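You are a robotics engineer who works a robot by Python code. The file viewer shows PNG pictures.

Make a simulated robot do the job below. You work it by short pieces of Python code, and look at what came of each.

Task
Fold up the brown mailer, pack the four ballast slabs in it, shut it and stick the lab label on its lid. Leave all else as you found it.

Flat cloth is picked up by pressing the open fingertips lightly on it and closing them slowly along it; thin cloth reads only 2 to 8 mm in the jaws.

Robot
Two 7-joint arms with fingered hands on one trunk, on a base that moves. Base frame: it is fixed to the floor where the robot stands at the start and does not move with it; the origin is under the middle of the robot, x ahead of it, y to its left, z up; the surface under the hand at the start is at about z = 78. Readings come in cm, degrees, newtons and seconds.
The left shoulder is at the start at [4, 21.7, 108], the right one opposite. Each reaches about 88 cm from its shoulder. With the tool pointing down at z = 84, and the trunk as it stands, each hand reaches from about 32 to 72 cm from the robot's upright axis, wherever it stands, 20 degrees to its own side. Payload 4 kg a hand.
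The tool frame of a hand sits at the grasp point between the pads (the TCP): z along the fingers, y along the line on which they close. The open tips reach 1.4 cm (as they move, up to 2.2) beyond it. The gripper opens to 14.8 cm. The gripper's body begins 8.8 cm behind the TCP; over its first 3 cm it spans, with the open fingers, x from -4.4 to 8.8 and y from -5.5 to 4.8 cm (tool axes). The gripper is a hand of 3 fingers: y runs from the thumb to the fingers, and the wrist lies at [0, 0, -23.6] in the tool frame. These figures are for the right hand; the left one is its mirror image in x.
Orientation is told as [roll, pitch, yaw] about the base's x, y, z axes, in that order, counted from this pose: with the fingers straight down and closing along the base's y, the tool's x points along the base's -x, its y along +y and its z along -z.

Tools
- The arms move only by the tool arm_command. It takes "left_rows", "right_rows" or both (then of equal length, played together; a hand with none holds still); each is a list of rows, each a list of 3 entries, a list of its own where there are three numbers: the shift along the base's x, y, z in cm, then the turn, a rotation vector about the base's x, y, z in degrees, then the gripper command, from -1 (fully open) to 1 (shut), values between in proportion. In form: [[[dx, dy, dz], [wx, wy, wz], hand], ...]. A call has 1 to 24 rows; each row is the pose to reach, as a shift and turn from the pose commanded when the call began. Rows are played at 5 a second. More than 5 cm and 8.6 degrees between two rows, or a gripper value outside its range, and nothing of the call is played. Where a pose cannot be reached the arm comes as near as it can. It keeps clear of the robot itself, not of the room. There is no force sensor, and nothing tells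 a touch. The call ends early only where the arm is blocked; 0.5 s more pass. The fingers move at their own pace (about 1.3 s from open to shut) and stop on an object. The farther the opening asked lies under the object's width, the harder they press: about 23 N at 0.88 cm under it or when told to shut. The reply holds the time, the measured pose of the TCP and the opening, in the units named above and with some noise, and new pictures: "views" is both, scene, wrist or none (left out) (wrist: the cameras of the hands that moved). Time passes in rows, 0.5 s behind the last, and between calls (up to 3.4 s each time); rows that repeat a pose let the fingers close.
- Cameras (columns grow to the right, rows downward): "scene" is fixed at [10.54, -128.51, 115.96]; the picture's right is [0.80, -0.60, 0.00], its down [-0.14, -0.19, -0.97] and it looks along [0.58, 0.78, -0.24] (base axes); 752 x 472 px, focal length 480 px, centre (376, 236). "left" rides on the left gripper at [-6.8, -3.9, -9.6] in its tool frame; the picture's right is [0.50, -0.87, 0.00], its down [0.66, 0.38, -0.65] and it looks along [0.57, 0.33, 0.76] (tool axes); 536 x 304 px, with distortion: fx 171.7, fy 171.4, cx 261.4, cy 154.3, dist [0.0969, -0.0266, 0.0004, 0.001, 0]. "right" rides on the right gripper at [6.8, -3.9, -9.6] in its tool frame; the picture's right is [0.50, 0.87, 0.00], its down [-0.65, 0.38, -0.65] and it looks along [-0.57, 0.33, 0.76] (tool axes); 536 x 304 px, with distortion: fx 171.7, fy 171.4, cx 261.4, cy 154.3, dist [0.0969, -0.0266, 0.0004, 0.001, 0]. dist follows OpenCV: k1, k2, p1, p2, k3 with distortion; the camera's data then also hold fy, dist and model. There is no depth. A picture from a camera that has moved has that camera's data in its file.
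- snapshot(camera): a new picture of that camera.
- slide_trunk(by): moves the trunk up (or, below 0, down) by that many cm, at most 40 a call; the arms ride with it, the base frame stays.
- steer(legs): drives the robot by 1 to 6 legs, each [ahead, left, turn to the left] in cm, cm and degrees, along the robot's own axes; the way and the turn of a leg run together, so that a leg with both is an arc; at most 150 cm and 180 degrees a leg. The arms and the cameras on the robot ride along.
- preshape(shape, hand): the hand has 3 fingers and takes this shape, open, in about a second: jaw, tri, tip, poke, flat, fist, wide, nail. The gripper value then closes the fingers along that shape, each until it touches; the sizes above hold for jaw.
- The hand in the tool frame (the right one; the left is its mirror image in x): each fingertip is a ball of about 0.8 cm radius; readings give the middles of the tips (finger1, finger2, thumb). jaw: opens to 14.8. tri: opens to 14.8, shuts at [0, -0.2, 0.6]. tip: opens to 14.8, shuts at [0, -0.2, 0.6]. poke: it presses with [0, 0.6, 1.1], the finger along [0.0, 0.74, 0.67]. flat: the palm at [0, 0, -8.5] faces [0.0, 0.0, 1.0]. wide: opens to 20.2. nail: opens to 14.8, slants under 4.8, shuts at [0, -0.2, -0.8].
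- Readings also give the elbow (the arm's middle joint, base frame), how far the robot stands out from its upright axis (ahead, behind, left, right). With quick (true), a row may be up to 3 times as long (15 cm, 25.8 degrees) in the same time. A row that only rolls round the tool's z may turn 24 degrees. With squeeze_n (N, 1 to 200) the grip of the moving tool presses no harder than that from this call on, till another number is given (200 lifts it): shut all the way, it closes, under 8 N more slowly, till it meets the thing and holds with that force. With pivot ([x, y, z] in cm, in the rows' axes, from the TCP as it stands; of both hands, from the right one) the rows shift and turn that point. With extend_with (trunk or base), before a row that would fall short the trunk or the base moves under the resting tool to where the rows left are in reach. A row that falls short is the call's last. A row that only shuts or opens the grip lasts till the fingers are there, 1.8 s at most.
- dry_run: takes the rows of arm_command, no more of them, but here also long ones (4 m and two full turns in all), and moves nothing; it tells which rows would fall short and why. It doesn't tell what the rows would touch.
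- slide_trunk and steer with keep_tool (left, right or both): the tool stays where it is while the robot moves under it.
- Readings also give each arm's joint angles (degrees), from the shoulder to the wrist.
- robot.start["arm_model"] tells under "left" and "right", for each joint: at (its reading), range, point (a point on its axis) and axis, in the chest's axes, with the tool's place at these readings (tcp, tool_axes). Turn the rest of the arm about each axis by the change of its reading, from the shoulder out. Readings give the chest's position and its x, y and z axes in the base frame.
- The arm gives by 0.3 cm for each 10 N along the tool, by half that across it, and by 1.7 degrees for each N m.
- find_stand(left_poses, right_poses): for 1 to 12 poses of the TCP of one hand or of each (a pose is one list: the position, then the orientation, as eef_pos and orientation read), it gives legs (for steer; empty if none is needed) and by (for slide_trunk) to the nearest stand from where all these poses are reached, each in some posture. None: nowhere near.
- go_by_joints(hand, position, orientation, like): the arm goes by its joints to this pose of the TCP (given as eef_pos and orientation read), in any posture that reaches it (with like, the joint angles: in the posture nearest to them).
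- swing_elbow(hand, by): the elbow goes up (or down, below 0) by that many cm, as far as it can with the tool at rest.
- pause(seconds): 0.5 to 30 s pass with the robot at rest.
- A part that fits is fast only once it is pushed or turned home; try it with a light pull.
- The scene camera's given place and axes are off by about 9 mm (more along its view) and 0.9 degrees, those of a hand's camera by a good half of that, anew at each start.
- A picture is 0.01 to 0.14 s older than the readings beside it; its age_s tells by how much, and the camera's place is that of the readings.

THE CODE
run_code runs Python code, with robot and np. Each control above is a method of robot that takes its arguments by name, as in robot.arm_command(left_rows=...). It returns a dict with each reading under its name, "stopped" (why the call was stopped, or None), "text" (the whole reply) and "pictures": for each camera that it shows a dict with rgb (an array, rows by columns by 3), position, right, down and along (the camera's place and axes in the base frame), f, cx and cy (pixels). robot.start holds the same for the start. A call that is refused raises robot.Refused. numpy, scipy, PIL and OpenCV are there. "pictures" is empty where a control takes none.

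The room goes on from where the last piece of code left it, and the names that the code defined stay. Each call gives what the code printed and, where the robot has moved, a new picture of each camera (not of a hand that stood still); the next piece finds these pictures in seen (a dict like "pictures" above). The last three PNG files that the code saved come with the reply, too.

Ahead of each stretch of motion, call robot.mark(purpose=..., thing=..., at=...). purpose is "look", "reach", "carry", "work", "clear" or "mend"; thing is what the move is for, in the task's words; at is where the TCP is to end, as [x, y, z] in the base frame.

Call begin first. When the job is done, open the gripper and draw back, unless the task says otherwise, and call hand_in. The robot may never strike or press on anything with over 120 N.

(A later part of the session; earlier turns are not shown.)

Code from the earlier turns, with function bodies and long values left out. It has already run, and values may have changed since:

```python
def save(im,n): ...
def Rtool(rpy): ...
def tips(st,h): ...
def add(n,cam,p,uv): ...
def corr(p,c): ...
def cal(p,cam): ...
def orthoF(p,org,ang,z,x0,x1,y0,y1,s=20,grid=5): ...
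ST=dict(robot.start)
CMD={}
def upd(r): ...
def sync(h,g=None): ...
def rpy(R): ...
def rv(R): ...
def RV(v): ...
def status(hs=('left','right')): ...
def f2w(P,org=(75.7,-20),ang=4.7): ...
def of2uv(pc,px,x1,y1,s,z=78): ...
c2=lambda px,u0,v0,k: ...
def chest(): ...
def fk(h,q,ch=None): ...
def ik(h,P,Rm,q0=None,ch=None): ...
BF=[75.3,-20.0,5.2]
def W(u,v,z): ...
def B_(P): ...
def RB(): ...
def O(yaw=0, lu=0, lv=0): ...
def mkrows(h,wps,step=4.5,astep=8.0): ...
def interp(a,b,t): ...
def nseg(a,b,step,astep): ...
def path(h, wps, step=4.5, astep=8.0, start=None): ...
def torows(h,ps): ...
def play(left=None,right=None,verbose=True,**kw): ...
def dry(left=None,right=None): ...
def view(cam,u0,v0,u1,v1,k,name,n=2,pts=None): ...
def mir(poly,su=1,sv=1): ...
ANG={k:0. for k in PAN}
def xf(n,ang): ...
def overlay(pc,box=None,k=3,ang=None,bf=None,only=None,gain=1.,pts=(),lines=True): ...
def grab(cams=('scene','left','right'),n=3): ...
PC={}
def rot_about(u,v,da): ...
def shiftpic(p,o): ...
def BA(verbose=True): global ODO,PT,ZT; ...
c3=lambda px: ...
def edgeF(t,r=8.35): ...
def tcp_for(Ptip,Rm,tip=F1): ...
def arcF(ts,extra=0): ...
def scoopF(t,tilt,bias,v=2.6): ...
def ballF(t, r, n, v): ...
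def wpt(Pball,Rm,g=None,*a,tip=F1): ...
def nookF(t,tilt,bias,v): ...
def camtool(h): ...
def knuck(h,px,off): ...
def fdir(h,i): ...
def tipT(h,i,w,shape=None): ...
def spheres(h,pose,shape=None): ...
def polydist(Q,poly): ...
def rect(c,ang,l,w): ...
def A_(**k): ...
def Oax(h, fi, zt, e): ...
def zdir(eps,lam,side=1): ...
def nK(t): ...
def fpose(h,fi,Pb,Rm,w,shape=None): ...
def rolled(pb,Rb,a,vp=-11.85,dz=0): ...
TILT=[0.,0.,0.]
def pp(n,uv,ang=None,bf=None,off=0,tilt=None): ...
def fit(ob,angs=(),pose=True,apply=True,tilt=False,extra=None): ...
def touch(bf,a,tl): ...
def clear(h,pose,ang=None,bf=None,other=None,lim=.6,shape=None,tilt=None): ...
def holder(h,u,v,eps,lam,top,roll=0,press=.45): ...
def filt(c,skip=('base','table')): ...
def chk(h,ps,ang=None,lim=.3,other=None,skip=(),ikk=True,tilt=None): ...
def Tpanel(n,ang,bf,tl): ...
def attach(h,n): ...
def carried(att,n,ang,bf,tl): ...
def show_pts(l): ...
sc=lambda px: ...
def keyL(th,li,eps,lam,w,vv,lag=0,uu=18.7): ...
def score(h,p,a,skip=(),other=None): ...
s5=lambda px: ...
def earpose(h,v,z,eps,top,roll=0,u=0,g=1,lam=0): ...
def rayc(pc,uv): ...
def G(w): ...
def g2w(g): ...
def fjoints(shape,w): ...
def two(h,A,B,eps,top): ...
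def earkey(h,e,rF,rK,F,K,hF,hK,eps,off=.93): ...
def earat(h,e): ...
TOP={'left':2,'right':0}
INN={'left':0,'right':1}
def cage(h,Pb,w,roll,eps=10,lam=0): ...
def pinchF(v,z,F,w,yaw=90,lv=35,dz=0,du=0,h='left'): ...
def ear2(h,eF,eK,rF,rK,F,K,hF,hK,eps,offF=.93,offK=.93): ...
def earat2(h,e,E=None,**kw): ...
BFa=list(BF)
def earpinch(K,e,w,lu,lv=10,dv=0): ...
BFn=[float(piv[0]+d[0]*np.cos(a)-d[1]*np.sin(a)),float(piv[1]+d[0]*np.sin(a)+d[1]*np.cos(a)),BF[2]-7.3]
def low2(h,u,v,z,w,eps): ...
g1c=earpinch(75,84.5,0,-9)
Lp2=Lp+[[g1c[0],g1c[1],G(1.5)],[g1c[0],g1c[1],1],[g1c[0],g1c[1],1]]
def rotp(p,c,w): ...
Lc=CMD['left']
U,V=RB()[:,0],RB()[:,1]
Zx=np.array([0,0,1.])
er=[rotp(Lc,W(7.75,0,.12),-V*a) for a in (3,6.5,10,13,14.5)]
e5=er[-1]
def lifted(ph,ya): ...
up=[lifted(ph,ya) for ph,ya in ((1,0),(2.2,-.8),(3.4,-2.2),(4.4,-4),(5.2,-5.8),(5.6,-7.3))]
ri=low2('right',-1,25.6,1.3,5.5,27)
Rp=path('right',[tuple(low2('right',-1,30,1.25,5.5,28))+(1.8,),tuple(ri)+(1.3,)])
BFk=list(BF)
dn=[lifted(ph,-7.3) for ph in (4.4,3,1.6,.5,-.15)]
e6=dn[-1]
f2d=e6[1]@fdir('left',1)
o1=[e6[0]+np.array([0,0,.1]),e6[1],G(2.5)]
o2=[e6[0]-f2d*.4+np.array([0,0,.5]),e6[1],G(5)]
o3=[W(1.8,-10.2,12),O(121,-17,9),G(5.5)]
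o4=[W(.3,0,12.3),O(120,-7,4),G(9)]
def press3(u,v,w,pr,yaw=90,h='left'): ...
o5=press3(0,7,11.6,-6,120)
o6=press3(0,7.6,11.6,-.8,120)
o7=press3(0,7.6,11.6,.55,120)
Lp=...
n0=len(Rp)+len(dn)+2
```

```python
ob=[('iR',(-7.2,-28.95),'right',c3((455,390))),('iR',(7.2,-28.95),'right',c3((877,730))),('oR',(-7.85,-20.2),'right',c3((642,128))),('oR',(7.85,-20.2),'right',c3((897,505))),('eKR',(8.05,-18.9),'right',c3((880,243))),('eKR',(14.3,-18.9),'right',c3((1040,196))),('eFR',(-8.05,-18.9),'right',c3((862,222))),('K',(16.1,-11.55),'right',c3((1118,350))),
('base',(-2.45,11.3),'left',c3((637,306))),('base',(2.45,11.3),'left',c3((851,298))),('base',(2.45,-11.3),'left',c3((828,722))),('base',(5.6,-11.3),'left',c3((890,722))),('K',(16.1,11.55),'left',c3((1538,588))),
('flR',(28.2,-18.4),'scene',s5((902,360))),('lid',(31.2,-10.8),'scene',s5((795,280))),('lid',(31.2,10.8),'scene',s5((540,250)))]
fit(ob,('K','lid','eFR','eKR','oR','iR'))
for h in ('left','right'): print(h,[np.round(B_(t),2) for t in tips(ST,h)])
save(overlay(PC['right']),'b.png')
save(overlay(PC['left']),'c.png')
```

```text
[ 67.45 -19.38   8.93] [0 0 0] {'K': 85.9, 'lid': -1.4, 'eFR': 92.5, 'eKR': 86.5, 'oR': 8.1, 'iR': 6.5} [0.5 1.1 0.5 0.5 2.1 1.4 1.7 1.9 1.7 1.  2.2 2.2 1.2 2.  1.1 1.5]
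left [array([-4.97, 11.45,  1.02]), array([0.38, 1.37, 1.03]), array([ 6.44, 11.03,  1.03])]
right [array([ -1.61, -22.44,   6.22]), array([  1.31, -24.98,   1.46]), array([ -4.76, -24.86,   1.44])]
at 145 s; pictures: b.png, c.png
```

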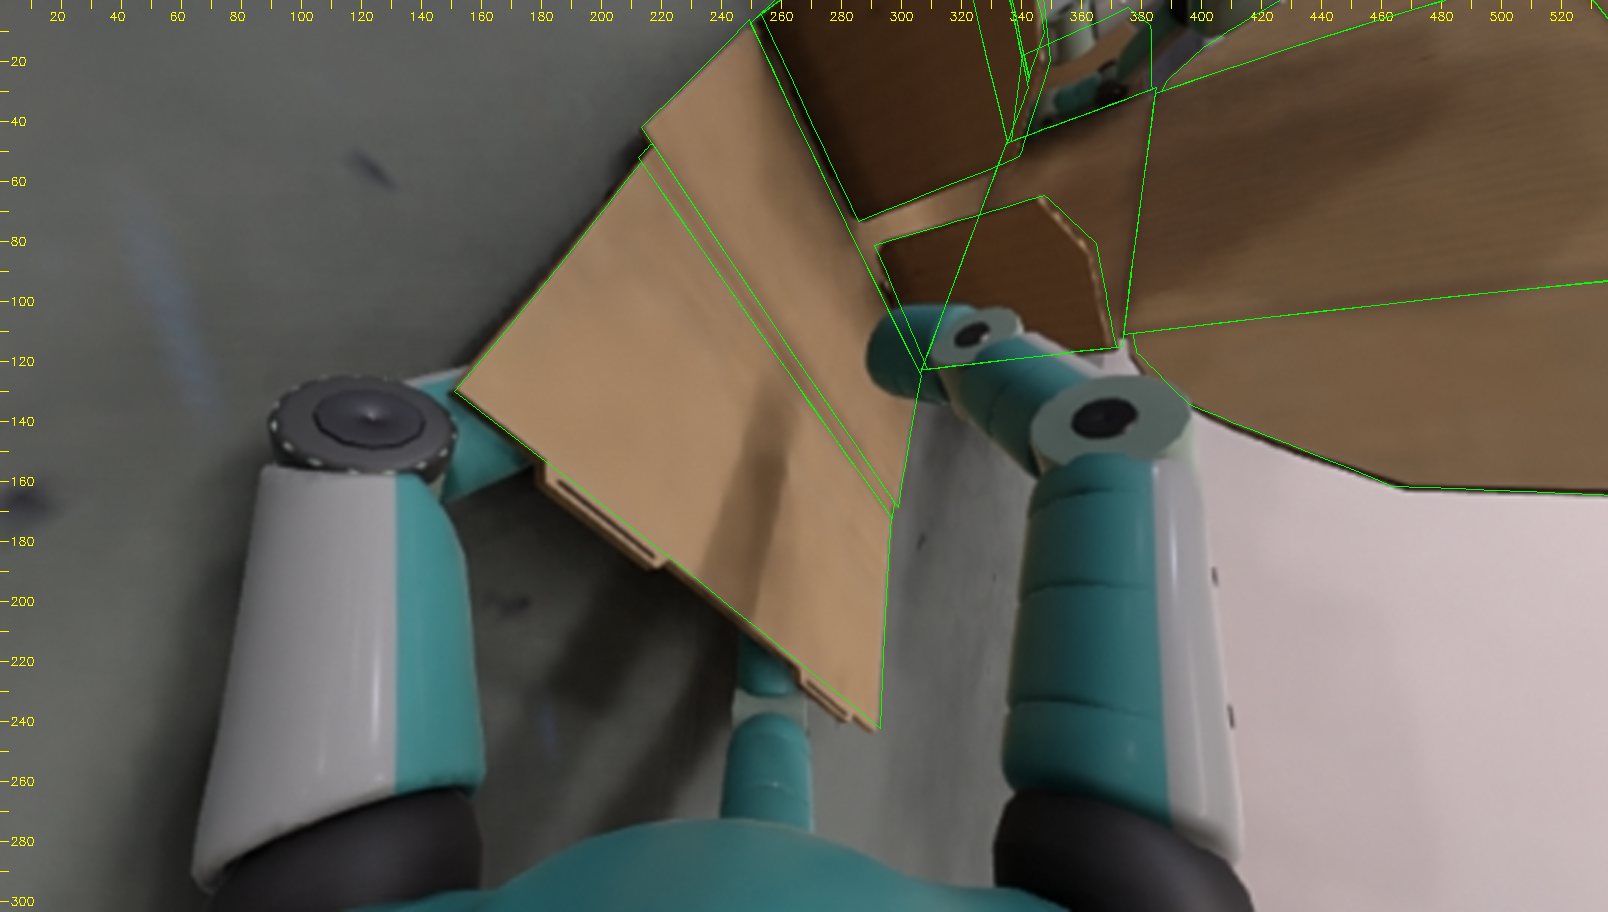

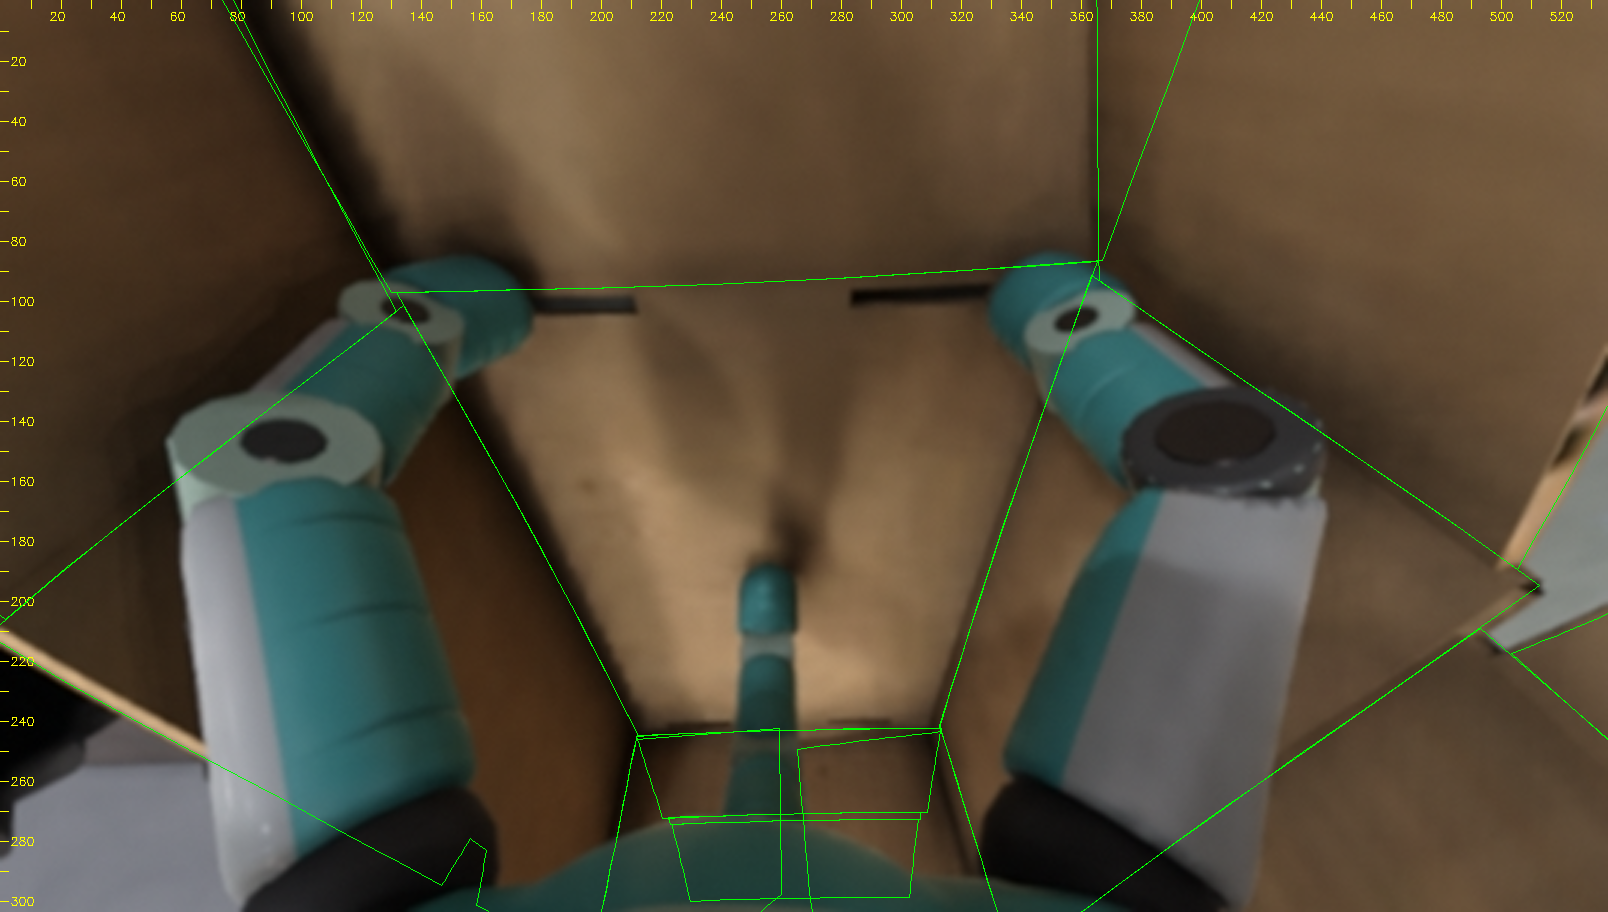

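```python
ANG.update(F=91.5)
def sidekey(h,o,s_,i,r,eps,w,ref,u=-.8,off=.93):
    S='L' if h=='left' else 'R';sg=1 if h=='left' else -1
    a=A_(**{'o'+S:o,'s'+S:s_,'i'+S:i});Pb=B_(pp('i'+S,(u,sg*(21+r)),a,off=-off)[0])
    e=np.radians(eps);zt=zdir(eps,0,sg);up=np.array([0,-sg*np.sin(e),np.cos(e)]);J=fjoints('wide',w)
    P=Pb-zt*J[3,1]+(up*J[3,0]/2 if ref=='low' else -up*J[3,0])
    return [W(*P)+ERR[h],Oax(h,TOP[h],zt,up),G(w)],a
ERR={'left':np.array([.27,-.22,0]),'right':np.array([.18,-.13,-.08])}
SK=[(14,5,4,4.1,27,5.5,'low'),(24,8,6,4.3,27,5.5,'low'),(36,12,8,4.6,27,5.5,'low'),(50,15,11,5.0,27,5.5,'low'),(65,16,12,5.4,27,5.5,'low'),(80,16,12,5.8,27,5.5,'low'),(90,18,13,5.9,31,5,'low'),
(90,28,19,5.2,43,3,'low'),(90,38,25,4.4,57,1.5,'low'),(90,45,32,6.6,78,3,'top'),(90,50,38,6.5,95,6.5,'top'),(90,54,42,6.3,100,9.6,'top'),(90,60,48,6.1,93,10.6,'top'),
(90,68,57,5.9,89,9.2,'top'),(90,76,68,5.7,89,6.8,'top'),(90,84,80,5.6,89,3.6,'top'),(90,90,90,5.5,89,1.3,'top')]
q=None
for k in SK:
    p,a=sidekey('right',*k);q,er=ik('right',p[0],p[1],q);a['eKR']=90 if k[0]>70 else a['eKR']
    T_=[np.round(B_(p[0]+p[1]@tipT('right',j,g2w(p[2]))),1) for j in (0,1)]
    print(sum(k[:3]),T_,q,er,clear('right',p,a,lim=.25,other=CMD['left']))
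```

```text
23 [array([ -0.6, -22.6,   7.8]), array([  2.4, -25. ,   3.1])] [ 61.2  48.4 -61.5  61.3 -76.8 100.  118.6] 0.0 {'f2tip/iR': 0.1, 'thtip/iR': 0.1}
38 [array([ -0.6, -21.9,  10.5]), array([  2.4, -24.3,   5.8])] [ 62.9  49.4 -60.7  65.1 -76.7  99.3 123.2] 0.0 {'f2tip/iR': 0.2, 'thtip/iR': 0.2}
56 [array([ -0.6, -20.2,  13.6]), array([  2.4, -22.6,   8.8])] [ 64.8  49.8 -59.5  69.9 -76.5  97.5 129.7] 0.0 {'f2tip/iR': 0.2, 'thtip/iR': 0.2}
76 [array([ -0.6, -17.4,  16.5]), array([  2.4, -19.8,  11.8])] [ 66.6  49.1 -58.2  75.3 -76.5  94.2 137.9] 0.0 {'f2tip/iR': 0.2, 'thtip/iR': 0.2}
93 [array([ -0.6, -13.9,  18.6]), array([  2.4, -16.3,  13.8])] [ 67.8  47.3 -57.3  80.1 -77.   90.1 146. ] 0.0 {'f2tip/iR': 0.2, 'thtip/iR': 0.2}
108 [array([ -0.6, -10. ,  19.6]), array([  2.4, -12.5,  14.9])] [ 68.4  44.5 -57.   83.9 -78.1  85.6 153.4] 0.0 {'f2tip/iR': 0.1, 'thtip/iR': 0.1}
121 [array([-0.6, -7. , 18.9]), array([ 2.2, -9.5, 14.7])] [ 70.6  41.8 -59.2  86.8 -82.3  83.2 160.2] 0.0 {'f2tip/iR': 0.1, 'thtip/iR': 0.1}
137 [array([-0.6, -6.1, 15.8]), array([ 1.3, -8.5, 13.3])] [ 76.7  39.4 -66.   88.7 -91.7  85.9 167. ] 0.0 {'f2tip/iR': 0.1, 'thtip/iR': 0.1}
153 [array([-0.6, -6.1, 13.1]), array([ 0.7, -8. , 11.8])] [  76.9   33.4  -62.9   89.6 -111.8  101.   170. ] 0.0 {'f2tip/iR': 0.0, 'thtip/iR': 0.0}
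167 [array([-0.6, -5.2, 11.3]), array([ 1.3, -8.6, 10.6])] [  84.3   25.3  -71.7   88.1 -129.   117.3  170. ] 0.0 {'f1tip/iR': -0.0, 'f2tip/iR': 0.0, 'thtip/iR': 0.0}
178 [array([-0.6, -4.9, 10.1]), array([  2.9, -11. ,  10.6])] [  92.4   19.4  -85.    85.  -134.5  125.1  168.7] 0.0 {'f1tip/iR': -0.1}
186 [array([-0.6, -5. ,  9.1]), array([  4.2, -13.3,  10.6])] [  94.2   18.8  -89.1   84.8 -135.9  127.   167.6] 0.0 {'f1tip/iR': -0.1}
198 [array([-0.6, -5.2,  7.8]), array([  4.6, -14.4,   8.3])] [  89.    23.7  -83.8   87.4 -134.6  121.9  168.6] 0.0 {'f1tip/iR': -0.1}
215 [array([-0.6, -5.9,  6.1]), array([  4. , -14. ,   5.9])] [  84.8   25.7  -80.9   88.4 -134.1  118.   169.4] 0.0 {'f1tip/iR': -0.1}
234 [array([-0.6, -7.1,  4.5]), array([  3. , -13.4,   4.4])] [  83.1   25.7  -81.    88.4 -134.9  116.6  169.9] 0.0 {'f1tip/iR': -0.2}
254 [array([-0.6, -8.8,  3.3]), array([  1.6, -12.7,   3.3])] [  81.6   25.7  -80.7   88.3 -135.9  116.   170. ] 0.0 {'f2tip/eKR': 0.2, 'f2dist/oR': 0.2, 'f2tip/oR': -0.1, 'thdist/oR': 0.2, 'thtip/oR': -0.1, 'f1tip/iR': -0.2}
270 [array([ -0.6, -10.3,   2.9]), array([  0.6, -12.5,   2.9])] [  81.1   26.2  -80.7   88.4 -136.   115.6  169.9] 0.0 {'f1tip/eFR': 0.0, 'thtip/eFR': 0.2, 'f2tip/eKR': -0.0, 'f2dist/oR': -0.0, 'f2tip/oR': -0.3, 'thdist/oR': -0.0, 'thtip/oR': -0.3, 'f1tip/iR': -0.1}
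at 145 s; pictures: none, as the robot has not moved
```

```python
def sidekey(h,o,s_,i,r,eps,w,rho,lam=0,uc=-.5,off=.93):
    S='L' if h=='left' else 'R';sg=1 if h=='left' else -1
    a=A_(**{'o'+S:o,'s'+S:s_,'i'+S:i})
    e=np.radians(eps);zt=zdir(eps,0,sg);up=np.array([0,-sg*np.sin(e),np.cos(e)]);ro=np.radians(rho)
    Rm=Oax(h,TOP[h],zt,up*np.cos(ro)-np.array([1.,0,0])*np.sin(ro))
    Rm=RV(RB()@np.cross([1.,0,0],zt)*lam)@Rm
    t=RB().T@Rm@tipT(h,INN[h],w);Pb=B_(pp('i'+S,(uc+t[0],sg*(21+r)),a,off=-off)[0])
    return [W(*(Pb-t))+ERR[h],Rm,G(w)],a
SK=[(14,5,4,4.1,27,5.5,0,0),(24,8,6,4.3,27,5.5,0,0),(36,12,8,4.6,27,5.5,0,0),(50,15,11,5.0,27,5.5,0,0),(65,16,12,5.4,27,5.5,0,0),(80,16,12,5.8,27,5.5,3,1),(90,18,13,6.0,31,5.5,12,4),
(90,28,19,6.1,45,5.5,30,6),(90,38,25,6.1,62,5.5,50,6),(90,45,32,6.1,80,5.8,60,3),(90,50,38,6.1,93,7.6,60,0),(90,54,42,6.0,98,9.6,60,0),(90,60,48,5.9,93,10.4,60,0),
(90,68,57,5.8,89,9.0,60,0),(90,76,68,5.7,89,6.7,60,0),(90,84,80,5.6,89,3.6,60,0),(90,90,90,5.5,89,1.3,60,0)]
q=None
for k in SK:
    p,a=sidekey('right',*k);q,er=ik('right',p[0],p[1],q);a['eKR']=90 if k[0]>70 else a['eKR']
    T_=[np.round(B_(p[0]+p[1]@tipT('right',j,g2w(p[2]))),1) for j in (0,1,2)]
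    print(sum(k[:3]),*T_,q[[3,5,6]],er,clear('right',p,a,lim=.25,other=CMD['left']))
Rp=path('right',[tuple(sidekey('right',*k)[0])+(1.8,) for k in SK]);print(len(Rp));dry(None,Rp)
```

```text
23 [ -0.3 -22.6   7.8] [  2.7 -25.    3.1] [ -3.4 -25.    3.1] [ 60.2 100.5 118. ] 0.0 {'f2tip/iR': 0.1, 'thtip/iR': 0.1}
38 [ -0.3 -21.9  10.5] [  2.7 -24.3   5.8] [ -3.4 -24.3   5.8] [ 64.1  99.7 122.7] 0.0 {'f2tip/iR': 0.2, 'thtip/iR': 0.2}
56 [ -0.3 -20.2  13.6] [  2.7 -22.6   8.8] [ -3.4 -22.6   8.8] [ 68.9  97.9 129.2] 0.0 {'f2tip/iR': 0.2, 'thtip/iR': 0.2}
76 [ -0.3 -17.4  16.5] [  2.7 -19.8  11.8] [ -3.4 -19.8  11.8] [ 74.4  94.6 137.4] 0.0 {'f2tip/iR': 0.2, 'thtip/iR': 0.2}
93 [ -0.3 -13.9  18.6] [  2.7 -16.3  13.8] [ -3.4 -16.3  13.8] [ 79.2  90.4 145.5] 0.0 {'f2tip/iR': 0.2, 'thtip/iR': 0.2}
108 [ -0.5 -10.2  19.5] [  2.8 -12.5  14.9] [ -3.3 -12.7  14.6] [ 81.7  87.6 148.3] 0.0 {'f2tip/iR': 0.1}
121 [-1.1 -7.4 18.8] [ 3.  -9.5 14.8] [ -3.  -10.5  13.9] [ 80.7  89.7 141.5] 0.0 {'f2tip/iR': 0.1}
137 [-2.2 -6.  16.5] [ 3.1 -7.8 13.9] [ -2.2 -10.4  12.2] [ 80.5  94.8 128.6] 0.0 {'f2tip/iR': 0.1}
153 [-3.1 -5.9 13.7] [ 2.9 -6.5 12.6] [ -1.  -10.9  10.8] [ 81.2  99.6 115.1] 0.0 {'f2tip/iR': 0.0}
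167 [-3.6 -5.8 11.6] [ 2.8 -5.7 11.2] [ -0.4 -11.2  10.4] [ 83.1 104.2 112.9] 0.0 {'f2tip/iR': -0.0}
178 [-4.3 -5.3 10. ] [ 3.6 -5.3 10. ] [ -0.3 -12.2  10.4] [ 83.8 108.4 117. ] 0.0 {'f1tip/iR': -0.1, 'f2tip/iR': -0.1}
186 [-5.2 -5.3  9.2] [ 4.5 -5.3  9.2] [ -0.3 -13.6  10.3] [ 82.7 110.4 116.8] 0.0 {'f1tip/iR': -0.1, 'f2tip/iR': -0.1}
198 [-5.5 -5.4  7.9] [ 4.9 -5.4  7.9] [ -0.3 -14.4   8.3] [ 84.8 106.4 118. ] 0.0 {'f1tip/iR': -0.1, 'f2tip/iR': -0.1}
215 [-4.9 -6.   6.1] [ 4.2 -6.   6.1] [ -0.3 -13.9   6. ] [ 86.2 102.5 118.8] 0.0 {'f1tip/iR': -0.1, 'f2tip/iR': -0.1}
234 [-3.9 -7.1  4.5] [ 3.3 -7.1  4.5] [ -0.3 -13.4   4.4] [ 86.5 101.1 119.1] 0.0 {'f1tip/iR': -0.2, 'f2tip/iR': -0.2}
254 [-2.6 -8.8  3.3] [ 1.9 -8.8  3.3] [ -0.3 -12.7   3.3] [ 86.8 100.  118.9] 0.0 {'thtip/oR': -0.1, 'f1tip/iR': -0.2, 'f2tip/iR': -0.2}
270 [ -1.6 -10.3   2.9] [  0.9 -10.3   2.9] [ -0.3 -12.5   2.9] [ 87.2  99.5 118.4] 0.0 {'f1tip/eFR': 0.1, 'thtip/oR': -0.3, 'f1dist/iR': 0.1, 'f1tip/iR': -0.1, 'f2dist/iR': 0.1, 'f2tip/iR': -0.1}
36
every row is in reach
right fingertips at the last pose, as now bent (base frame): [[65.3, -28.8, 81.1], [71.4, -27.9, 81.2], [69.2, -33.6, 81.1]]
at 145 s; pictures: scene
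```

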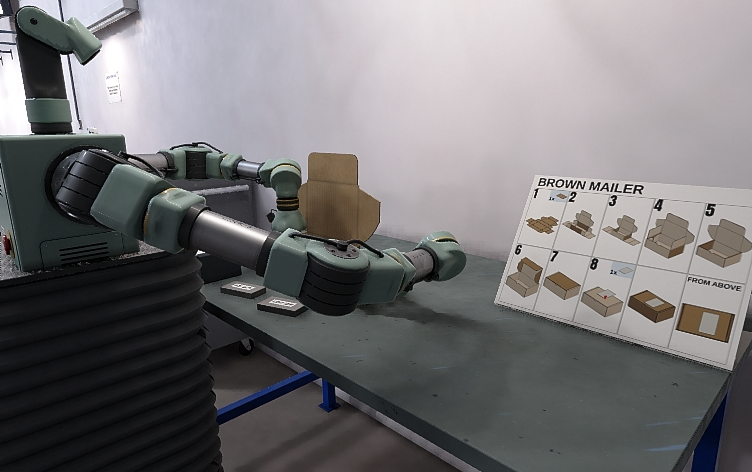

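```python
Rp=path('right',[tuple(sidekey('right',*k)[0])+(1.8,) for k in SK[:7]])
robot.mark(purpose='work',thing='right side wall of the brown mailer',at=[float(x) for x in Rp[-1][0]])
play(None,Rp)
grab()
ANG.update(sidekey('right',*SK[6])[1]);ANG['eKR']=90
for h in ('left','right'): print(h,[np.round(B_(t),2) for t in tips(ST,h)])
save(overlay(PC['right']),'b.png')
save(overlay(PC['left']),'c.png')
save(overlay(PC['scene'],(200,130,470,340),5),'a.png')
```

```text
right pos [68.47, -28.77, 94.31] err [-0.13  0.16  0.07] rerr [-0.3  0.  -0.1] w 5.49 q [72.6, 40.3, -60.8, 82.6, -81.3, 88.7, 143.5] tips [[3.12, 1.88, 0.63], [-3.06, 1.69, 0.45], [-0.01, -3.49, 0.55]]
t 148.9 stopped None chest [14.53, -24.92, 107.78]
left [array([-4.91, 11.3 ,  0.99]), array([0.51, 1.16, 0.96]), array([ 6.51, 10.95,  0.97])]
right [array([-1.17, -7.08, 18.97]), array([ 2.82, -9.46, 14.88]), array([ -3.07, -10.34,  14.02])]
at 149 s; pictures: scene, right, b.png, c.png, a.png
```

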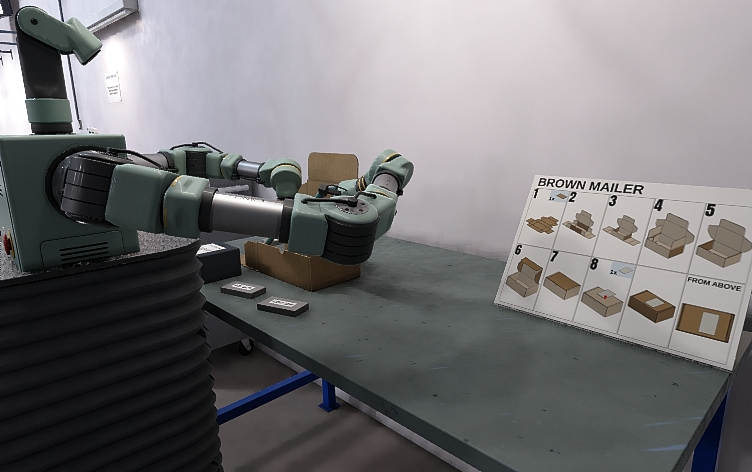

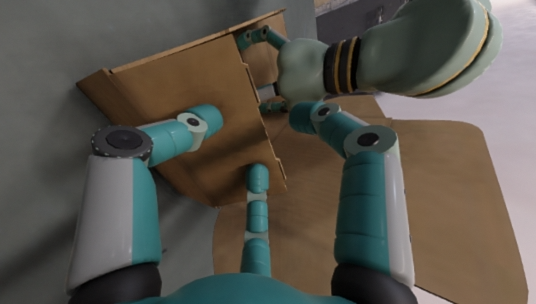

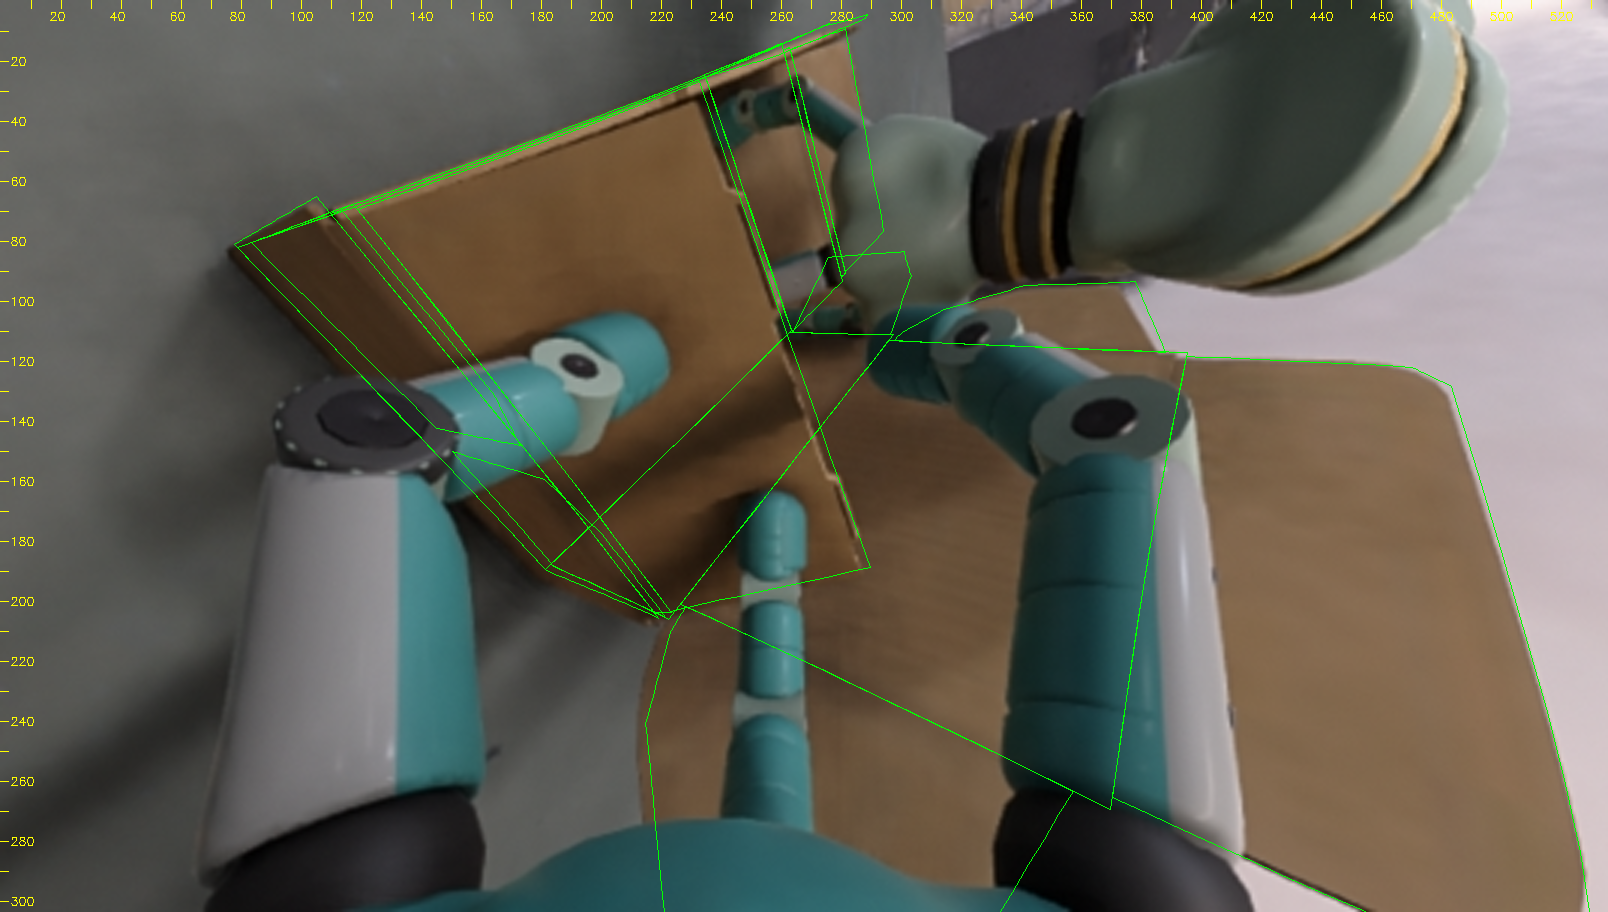

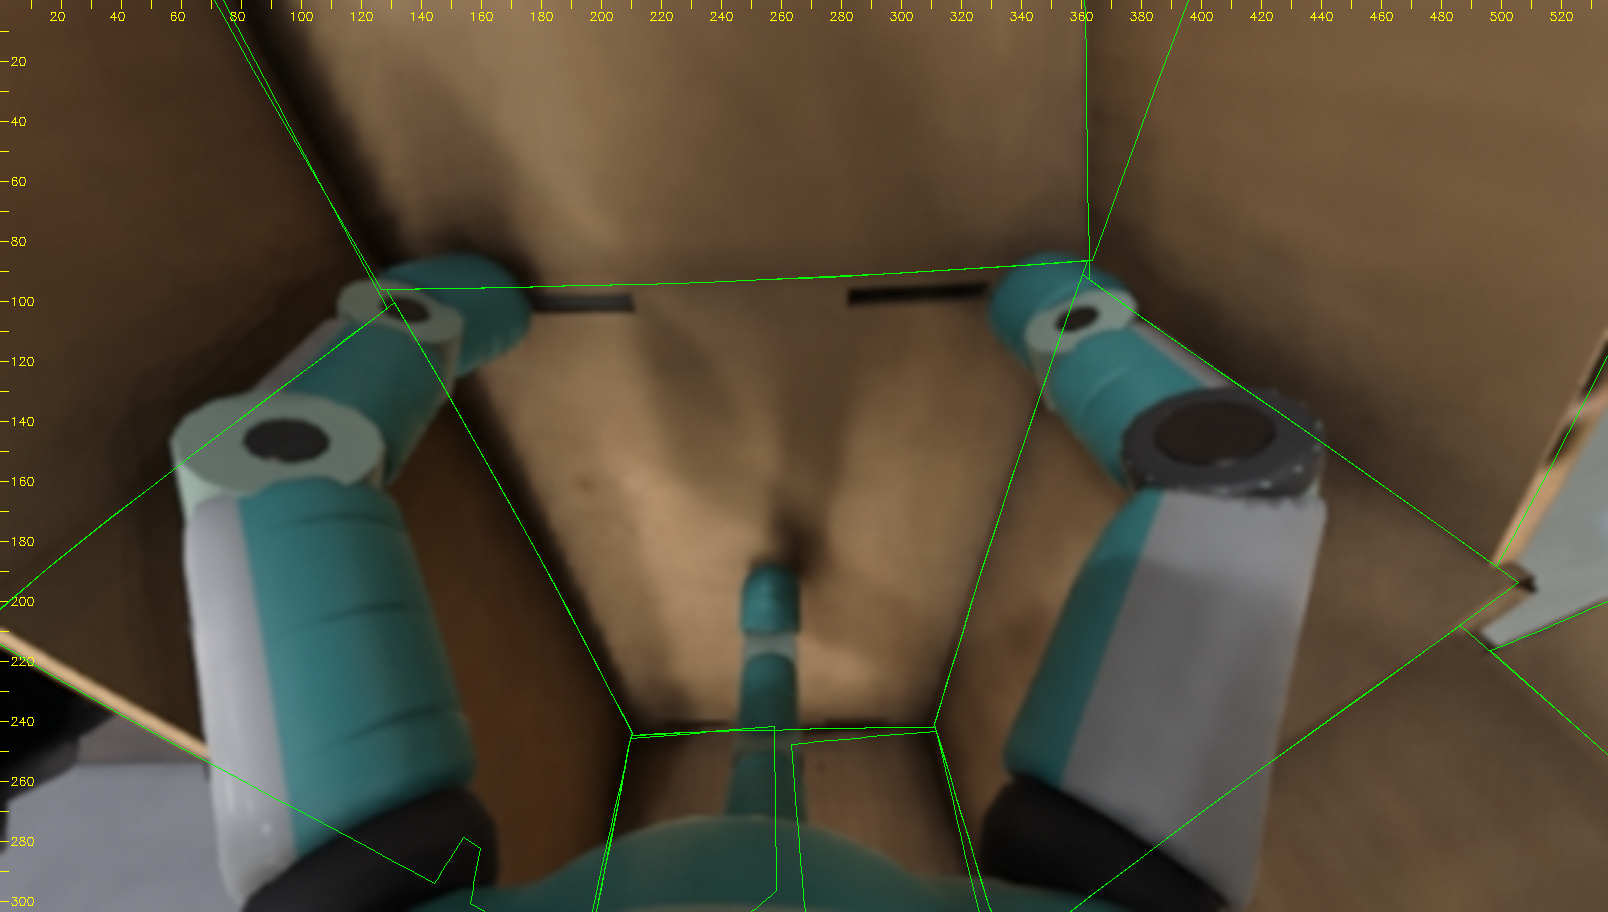

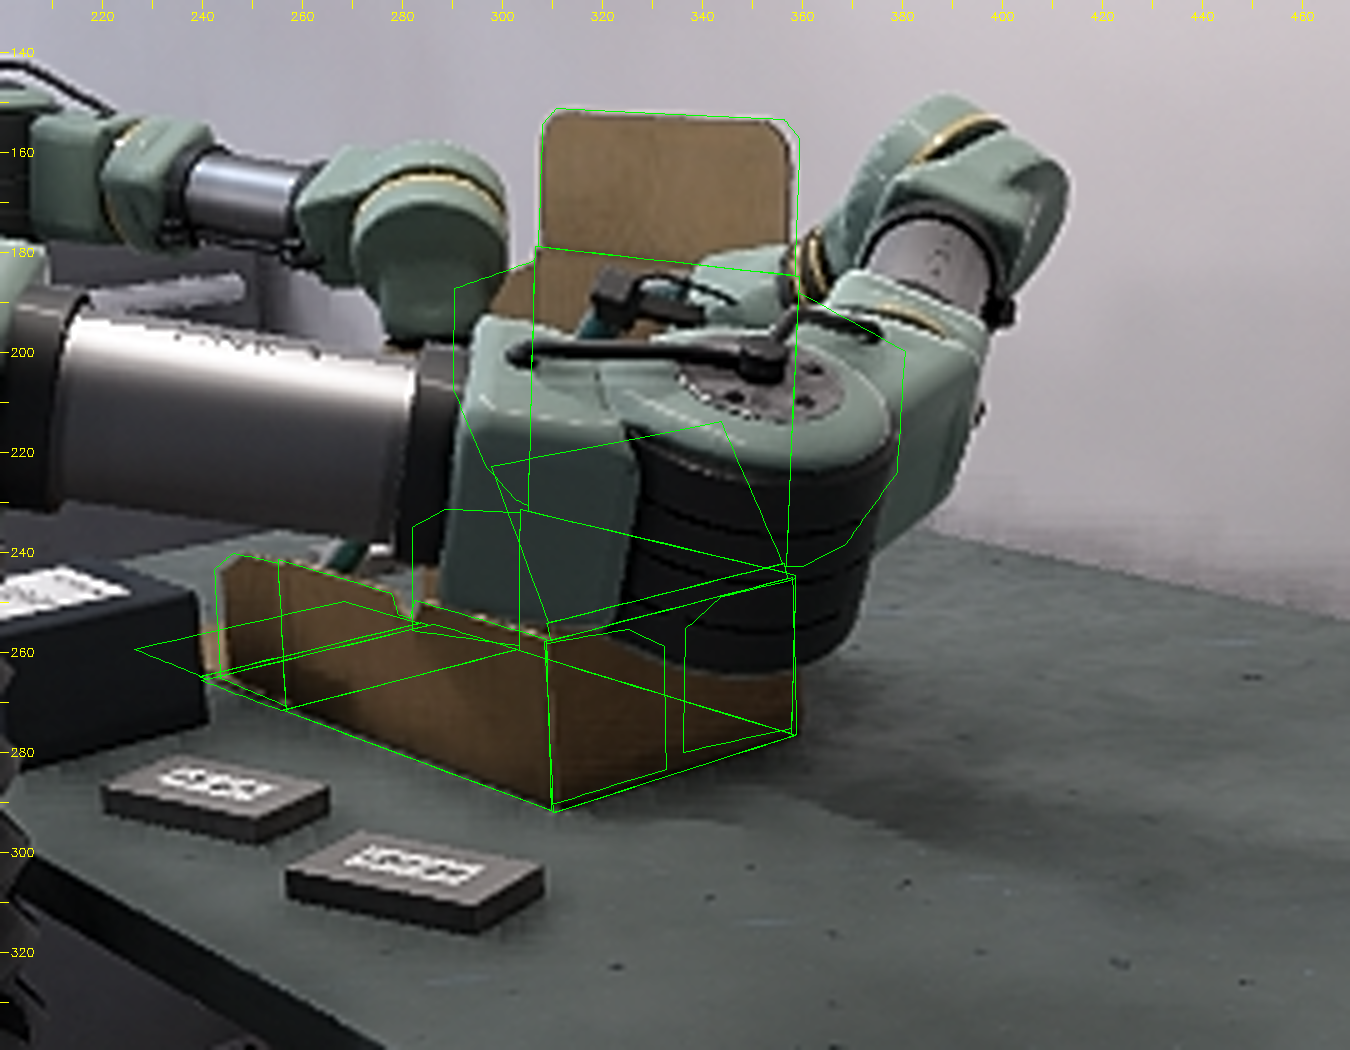

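```python
Rp=path('right',[tuple(sidekey('right',*k)[0])+(1.2,) for k in SK[7:12]])
robot.mark(purpose='work',thing='right inner side panel of the brown mailer',at=[float(x) for x in Rp[-1][0]])
play(None,Rp)
grab()
ANG.update(sidekey('right',*SK[11])[1])
for h in ('left','right'): print(h,[np.round(B_(t),2) for t in tips(ST,h)])
save(overlay(PC['right'],only=['iR','F','oR']),'b.png')
save(overlay(PC['right'],lines=False,gain=1.4),'c.png')
save(overlay(PC['scene'],(230,180,400,310),8,only=['iR','oR']),'a.png')
```

```text
right pos [68.11, -27.07, 88.58] err [-0.24  0.25  0.34] rerr [0.2 0.  0.1] w 9.88 q [101.5, 15.9, -100.4, 84.1, -118.1, 111.1, 117.7] tips [[4.88, 2.82, 0.63], [-5.11, 2.95, 0.55], [0.0, -5.6, 0.62]]
t 152.3 stopped None chest [14.53, -24.87, 107.74]
left [array([-4.91, 11.32,  0.96]), array([0.5 , 1.18, 0.95]), array([ 6.5 , 10.97,  0.95])]
right [array([-5.42, -5.  ,  9.47]), array([ 4.57, -4.85,  9.53]), array([ -0.53, -13.33,  10.63])]
at 152 s; pictures: scene, right, b.png, c.png, a.png
```

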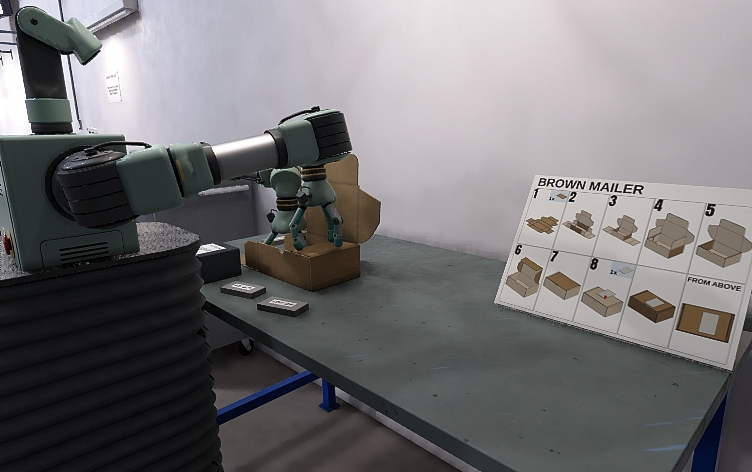

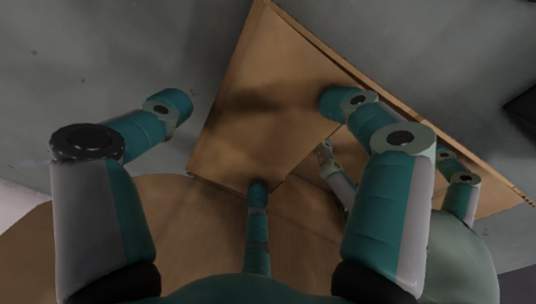

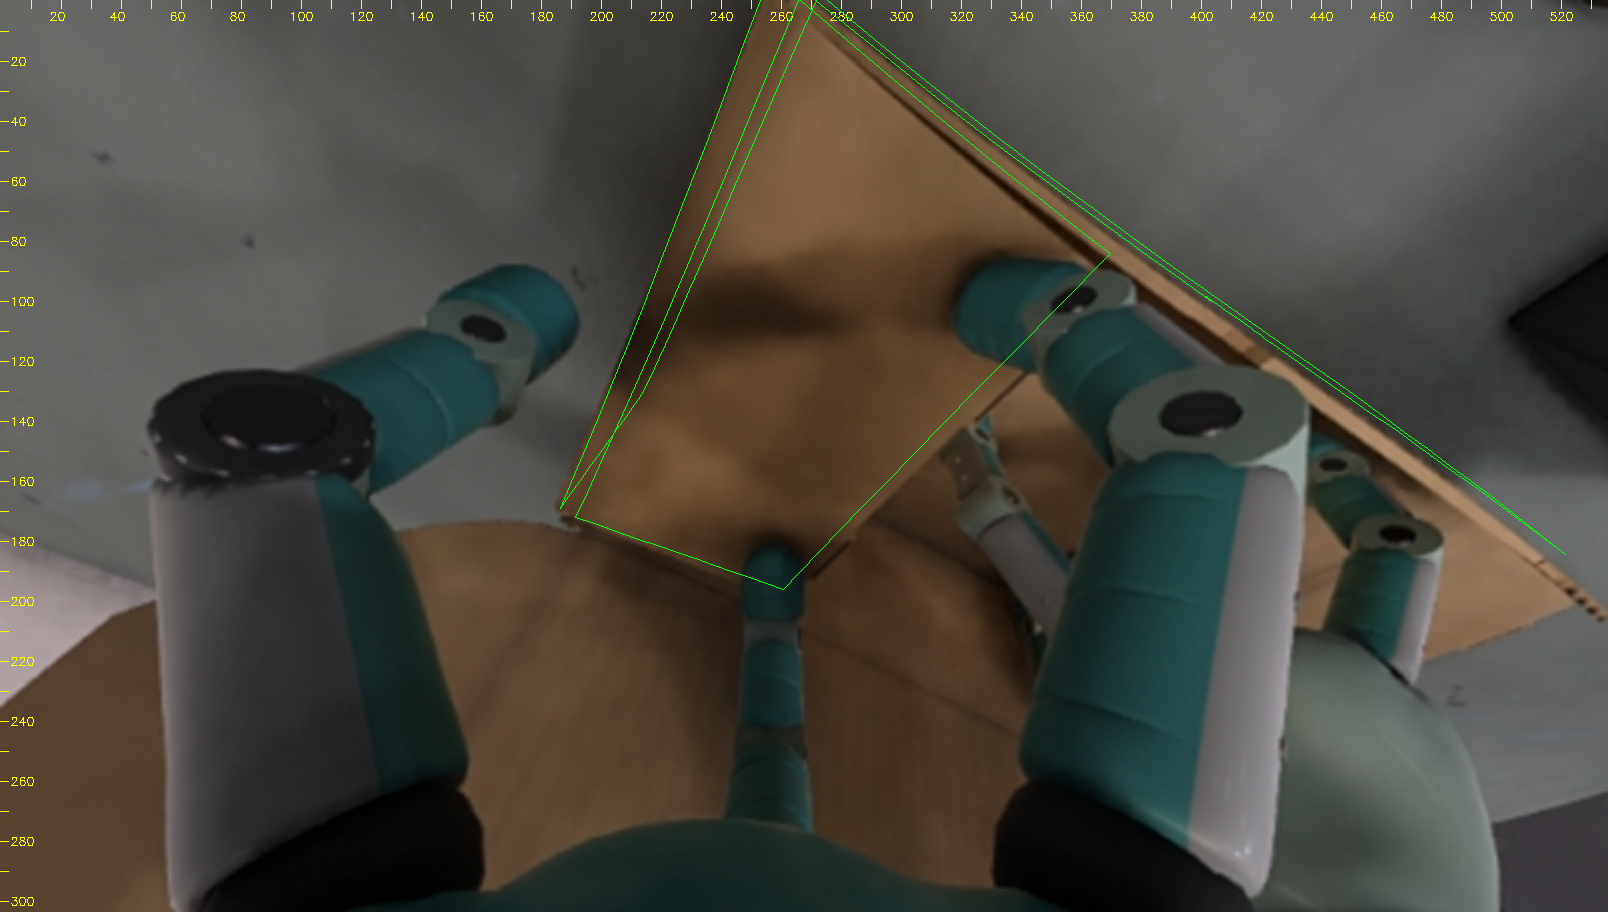

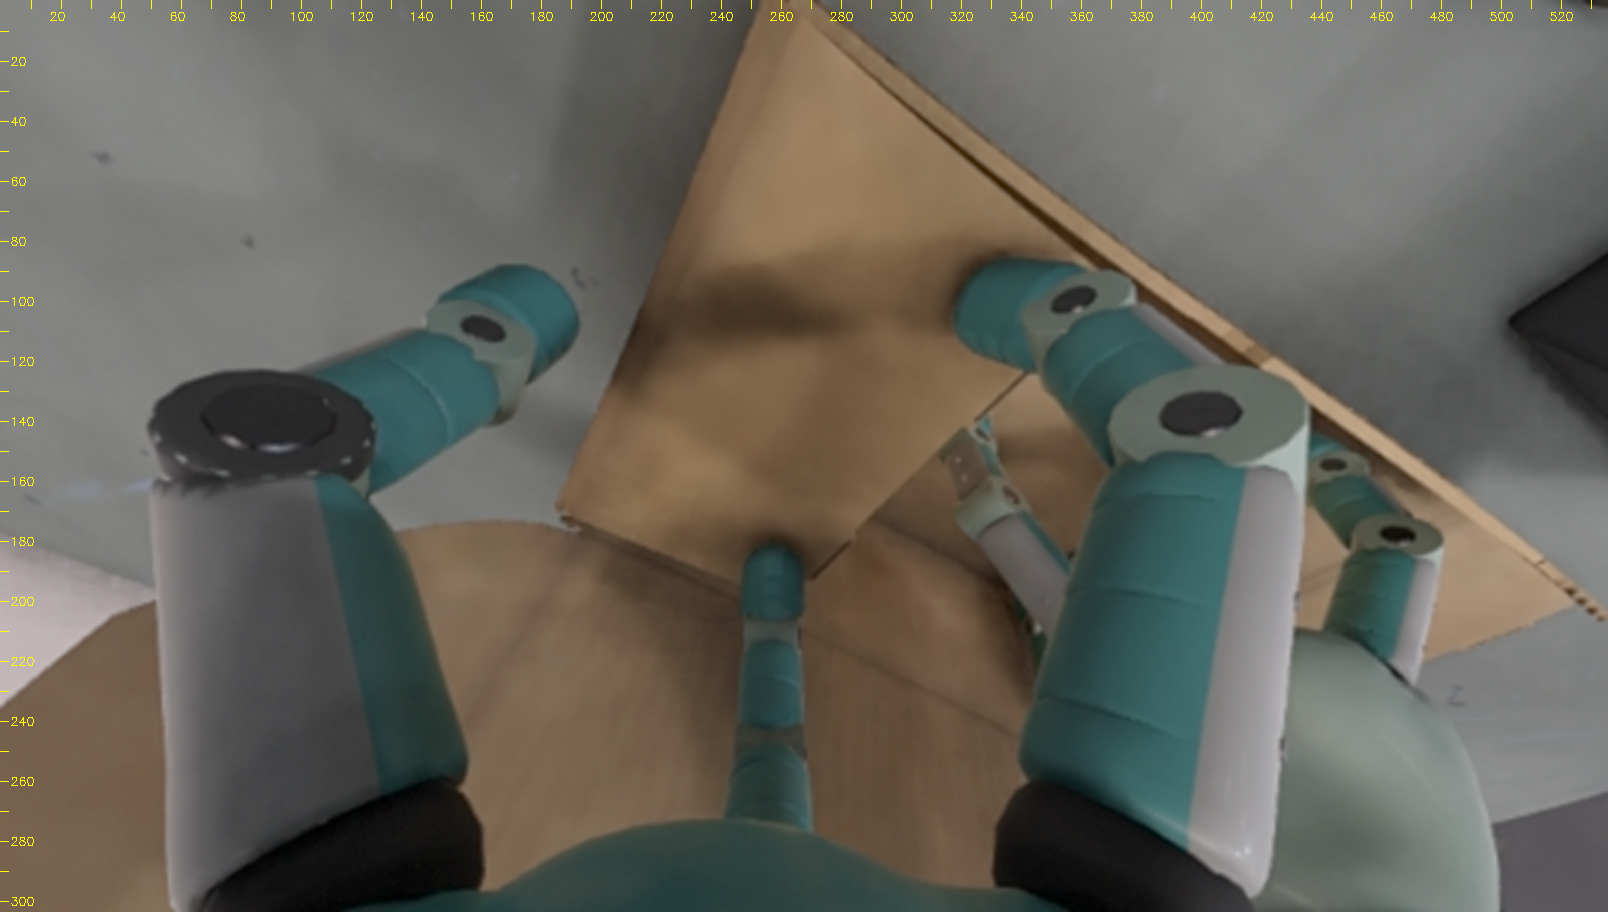

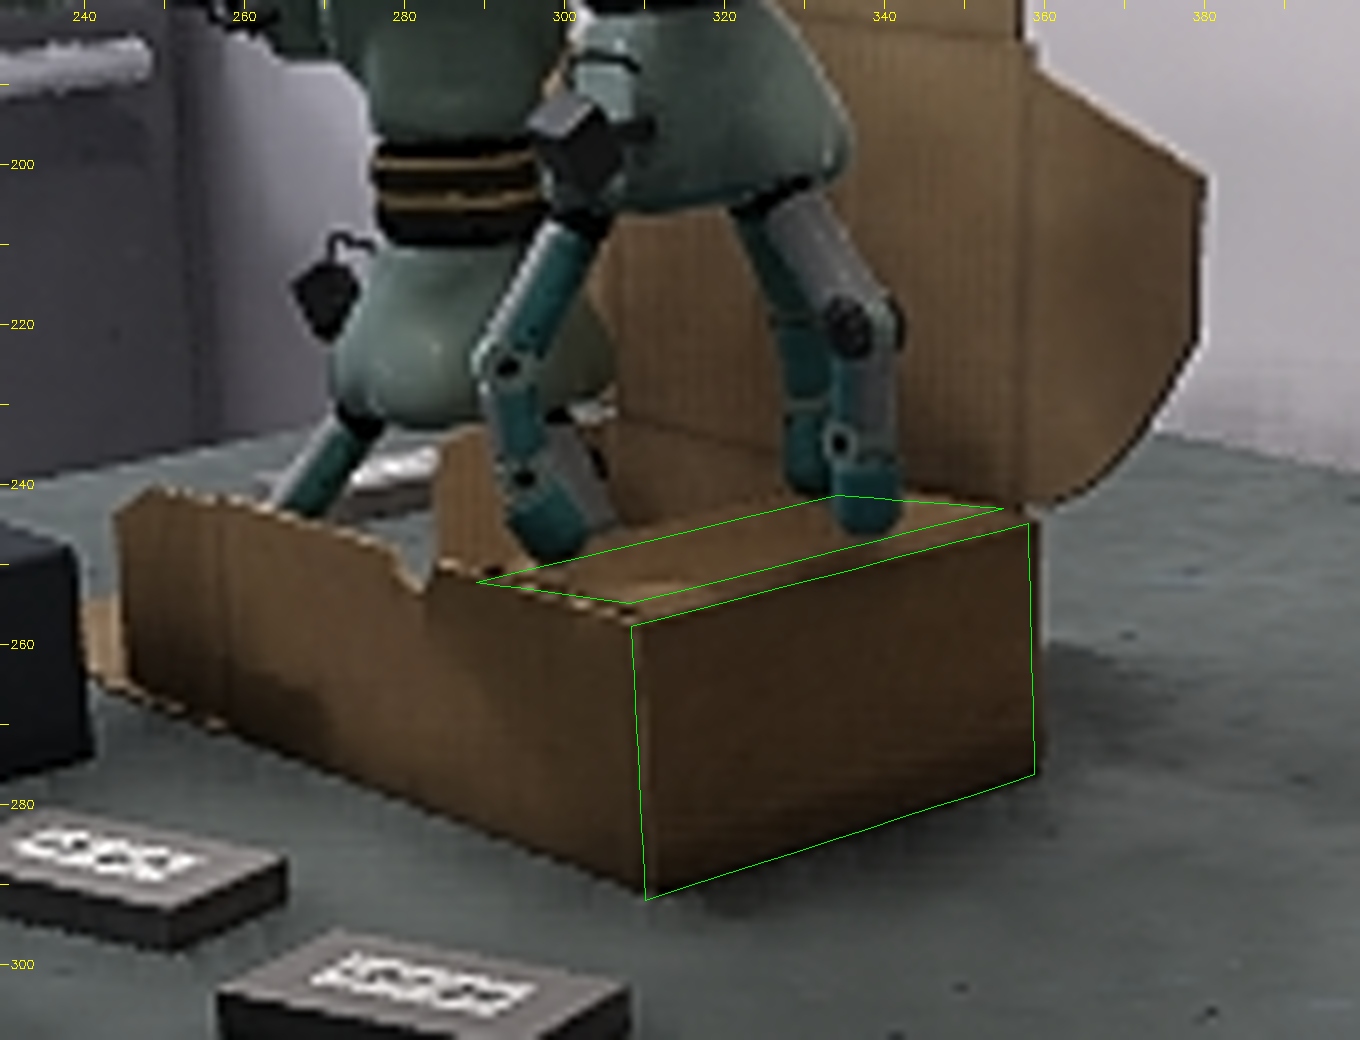

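```python
Rp=path('right',[tuple(sidekey('right',*k)[0])+(.9,) for k in SK[12:14]])
Rp=Rp[:-1];print(len(Rp),np.round(B_(Rp[-1][0]),2))
robot.mark(purpose='work',thing='right inner side panel of the brown mailer',at=[float(x) for x in Rp[-1][0]])
play(None,Rp)
grab()
ANG.update(sR=64,iR=53)
for h in ('left','right'): print(h,[np.round(B_(t),2) for t in tips(ST,h)])
save(overlay(PC['right'],only=['iR','F','oR'],gain=1.4),'b.png')
save(overlay(PC['left'],only=['iR','F','oR'],gain=1.4),'c.png')
save(overlay(PC['scene'],(230,180,400,310),8,only=['iR','oR']),'a.png')
```

```text
4 [-0.34 -8.55  7.32]
right pos [68.35, -27.63, 85.72] err [-0.09  0.25  0.3 ] rerr [ 0.1 -0.3  0.1] w 9.6 q [95.8, 21.6, -96.0, 87.6, -117.7, 104.3, 119.8] tips [[4.88, 2.82, 0.61], [-4.54, 2.69, 0.55], [0.07, -5.49, 0.54]]
t 153.7 stopped None chest [14.5, -24.85, 107.74]
left [array([-4.95, 11.35,  0.99]), array([0.36, 1.46, 0.9 ]), array([ 6.46, 10.99,  0.97])]
right [array([-5.27, -5.48,  6.97]), array([ 4.15, -5.6 ,  7.08]), array([ -0.45, -13.79,   7.11])]
at 154 s; pictures: scene, right, b.png, c.png, a.png
```

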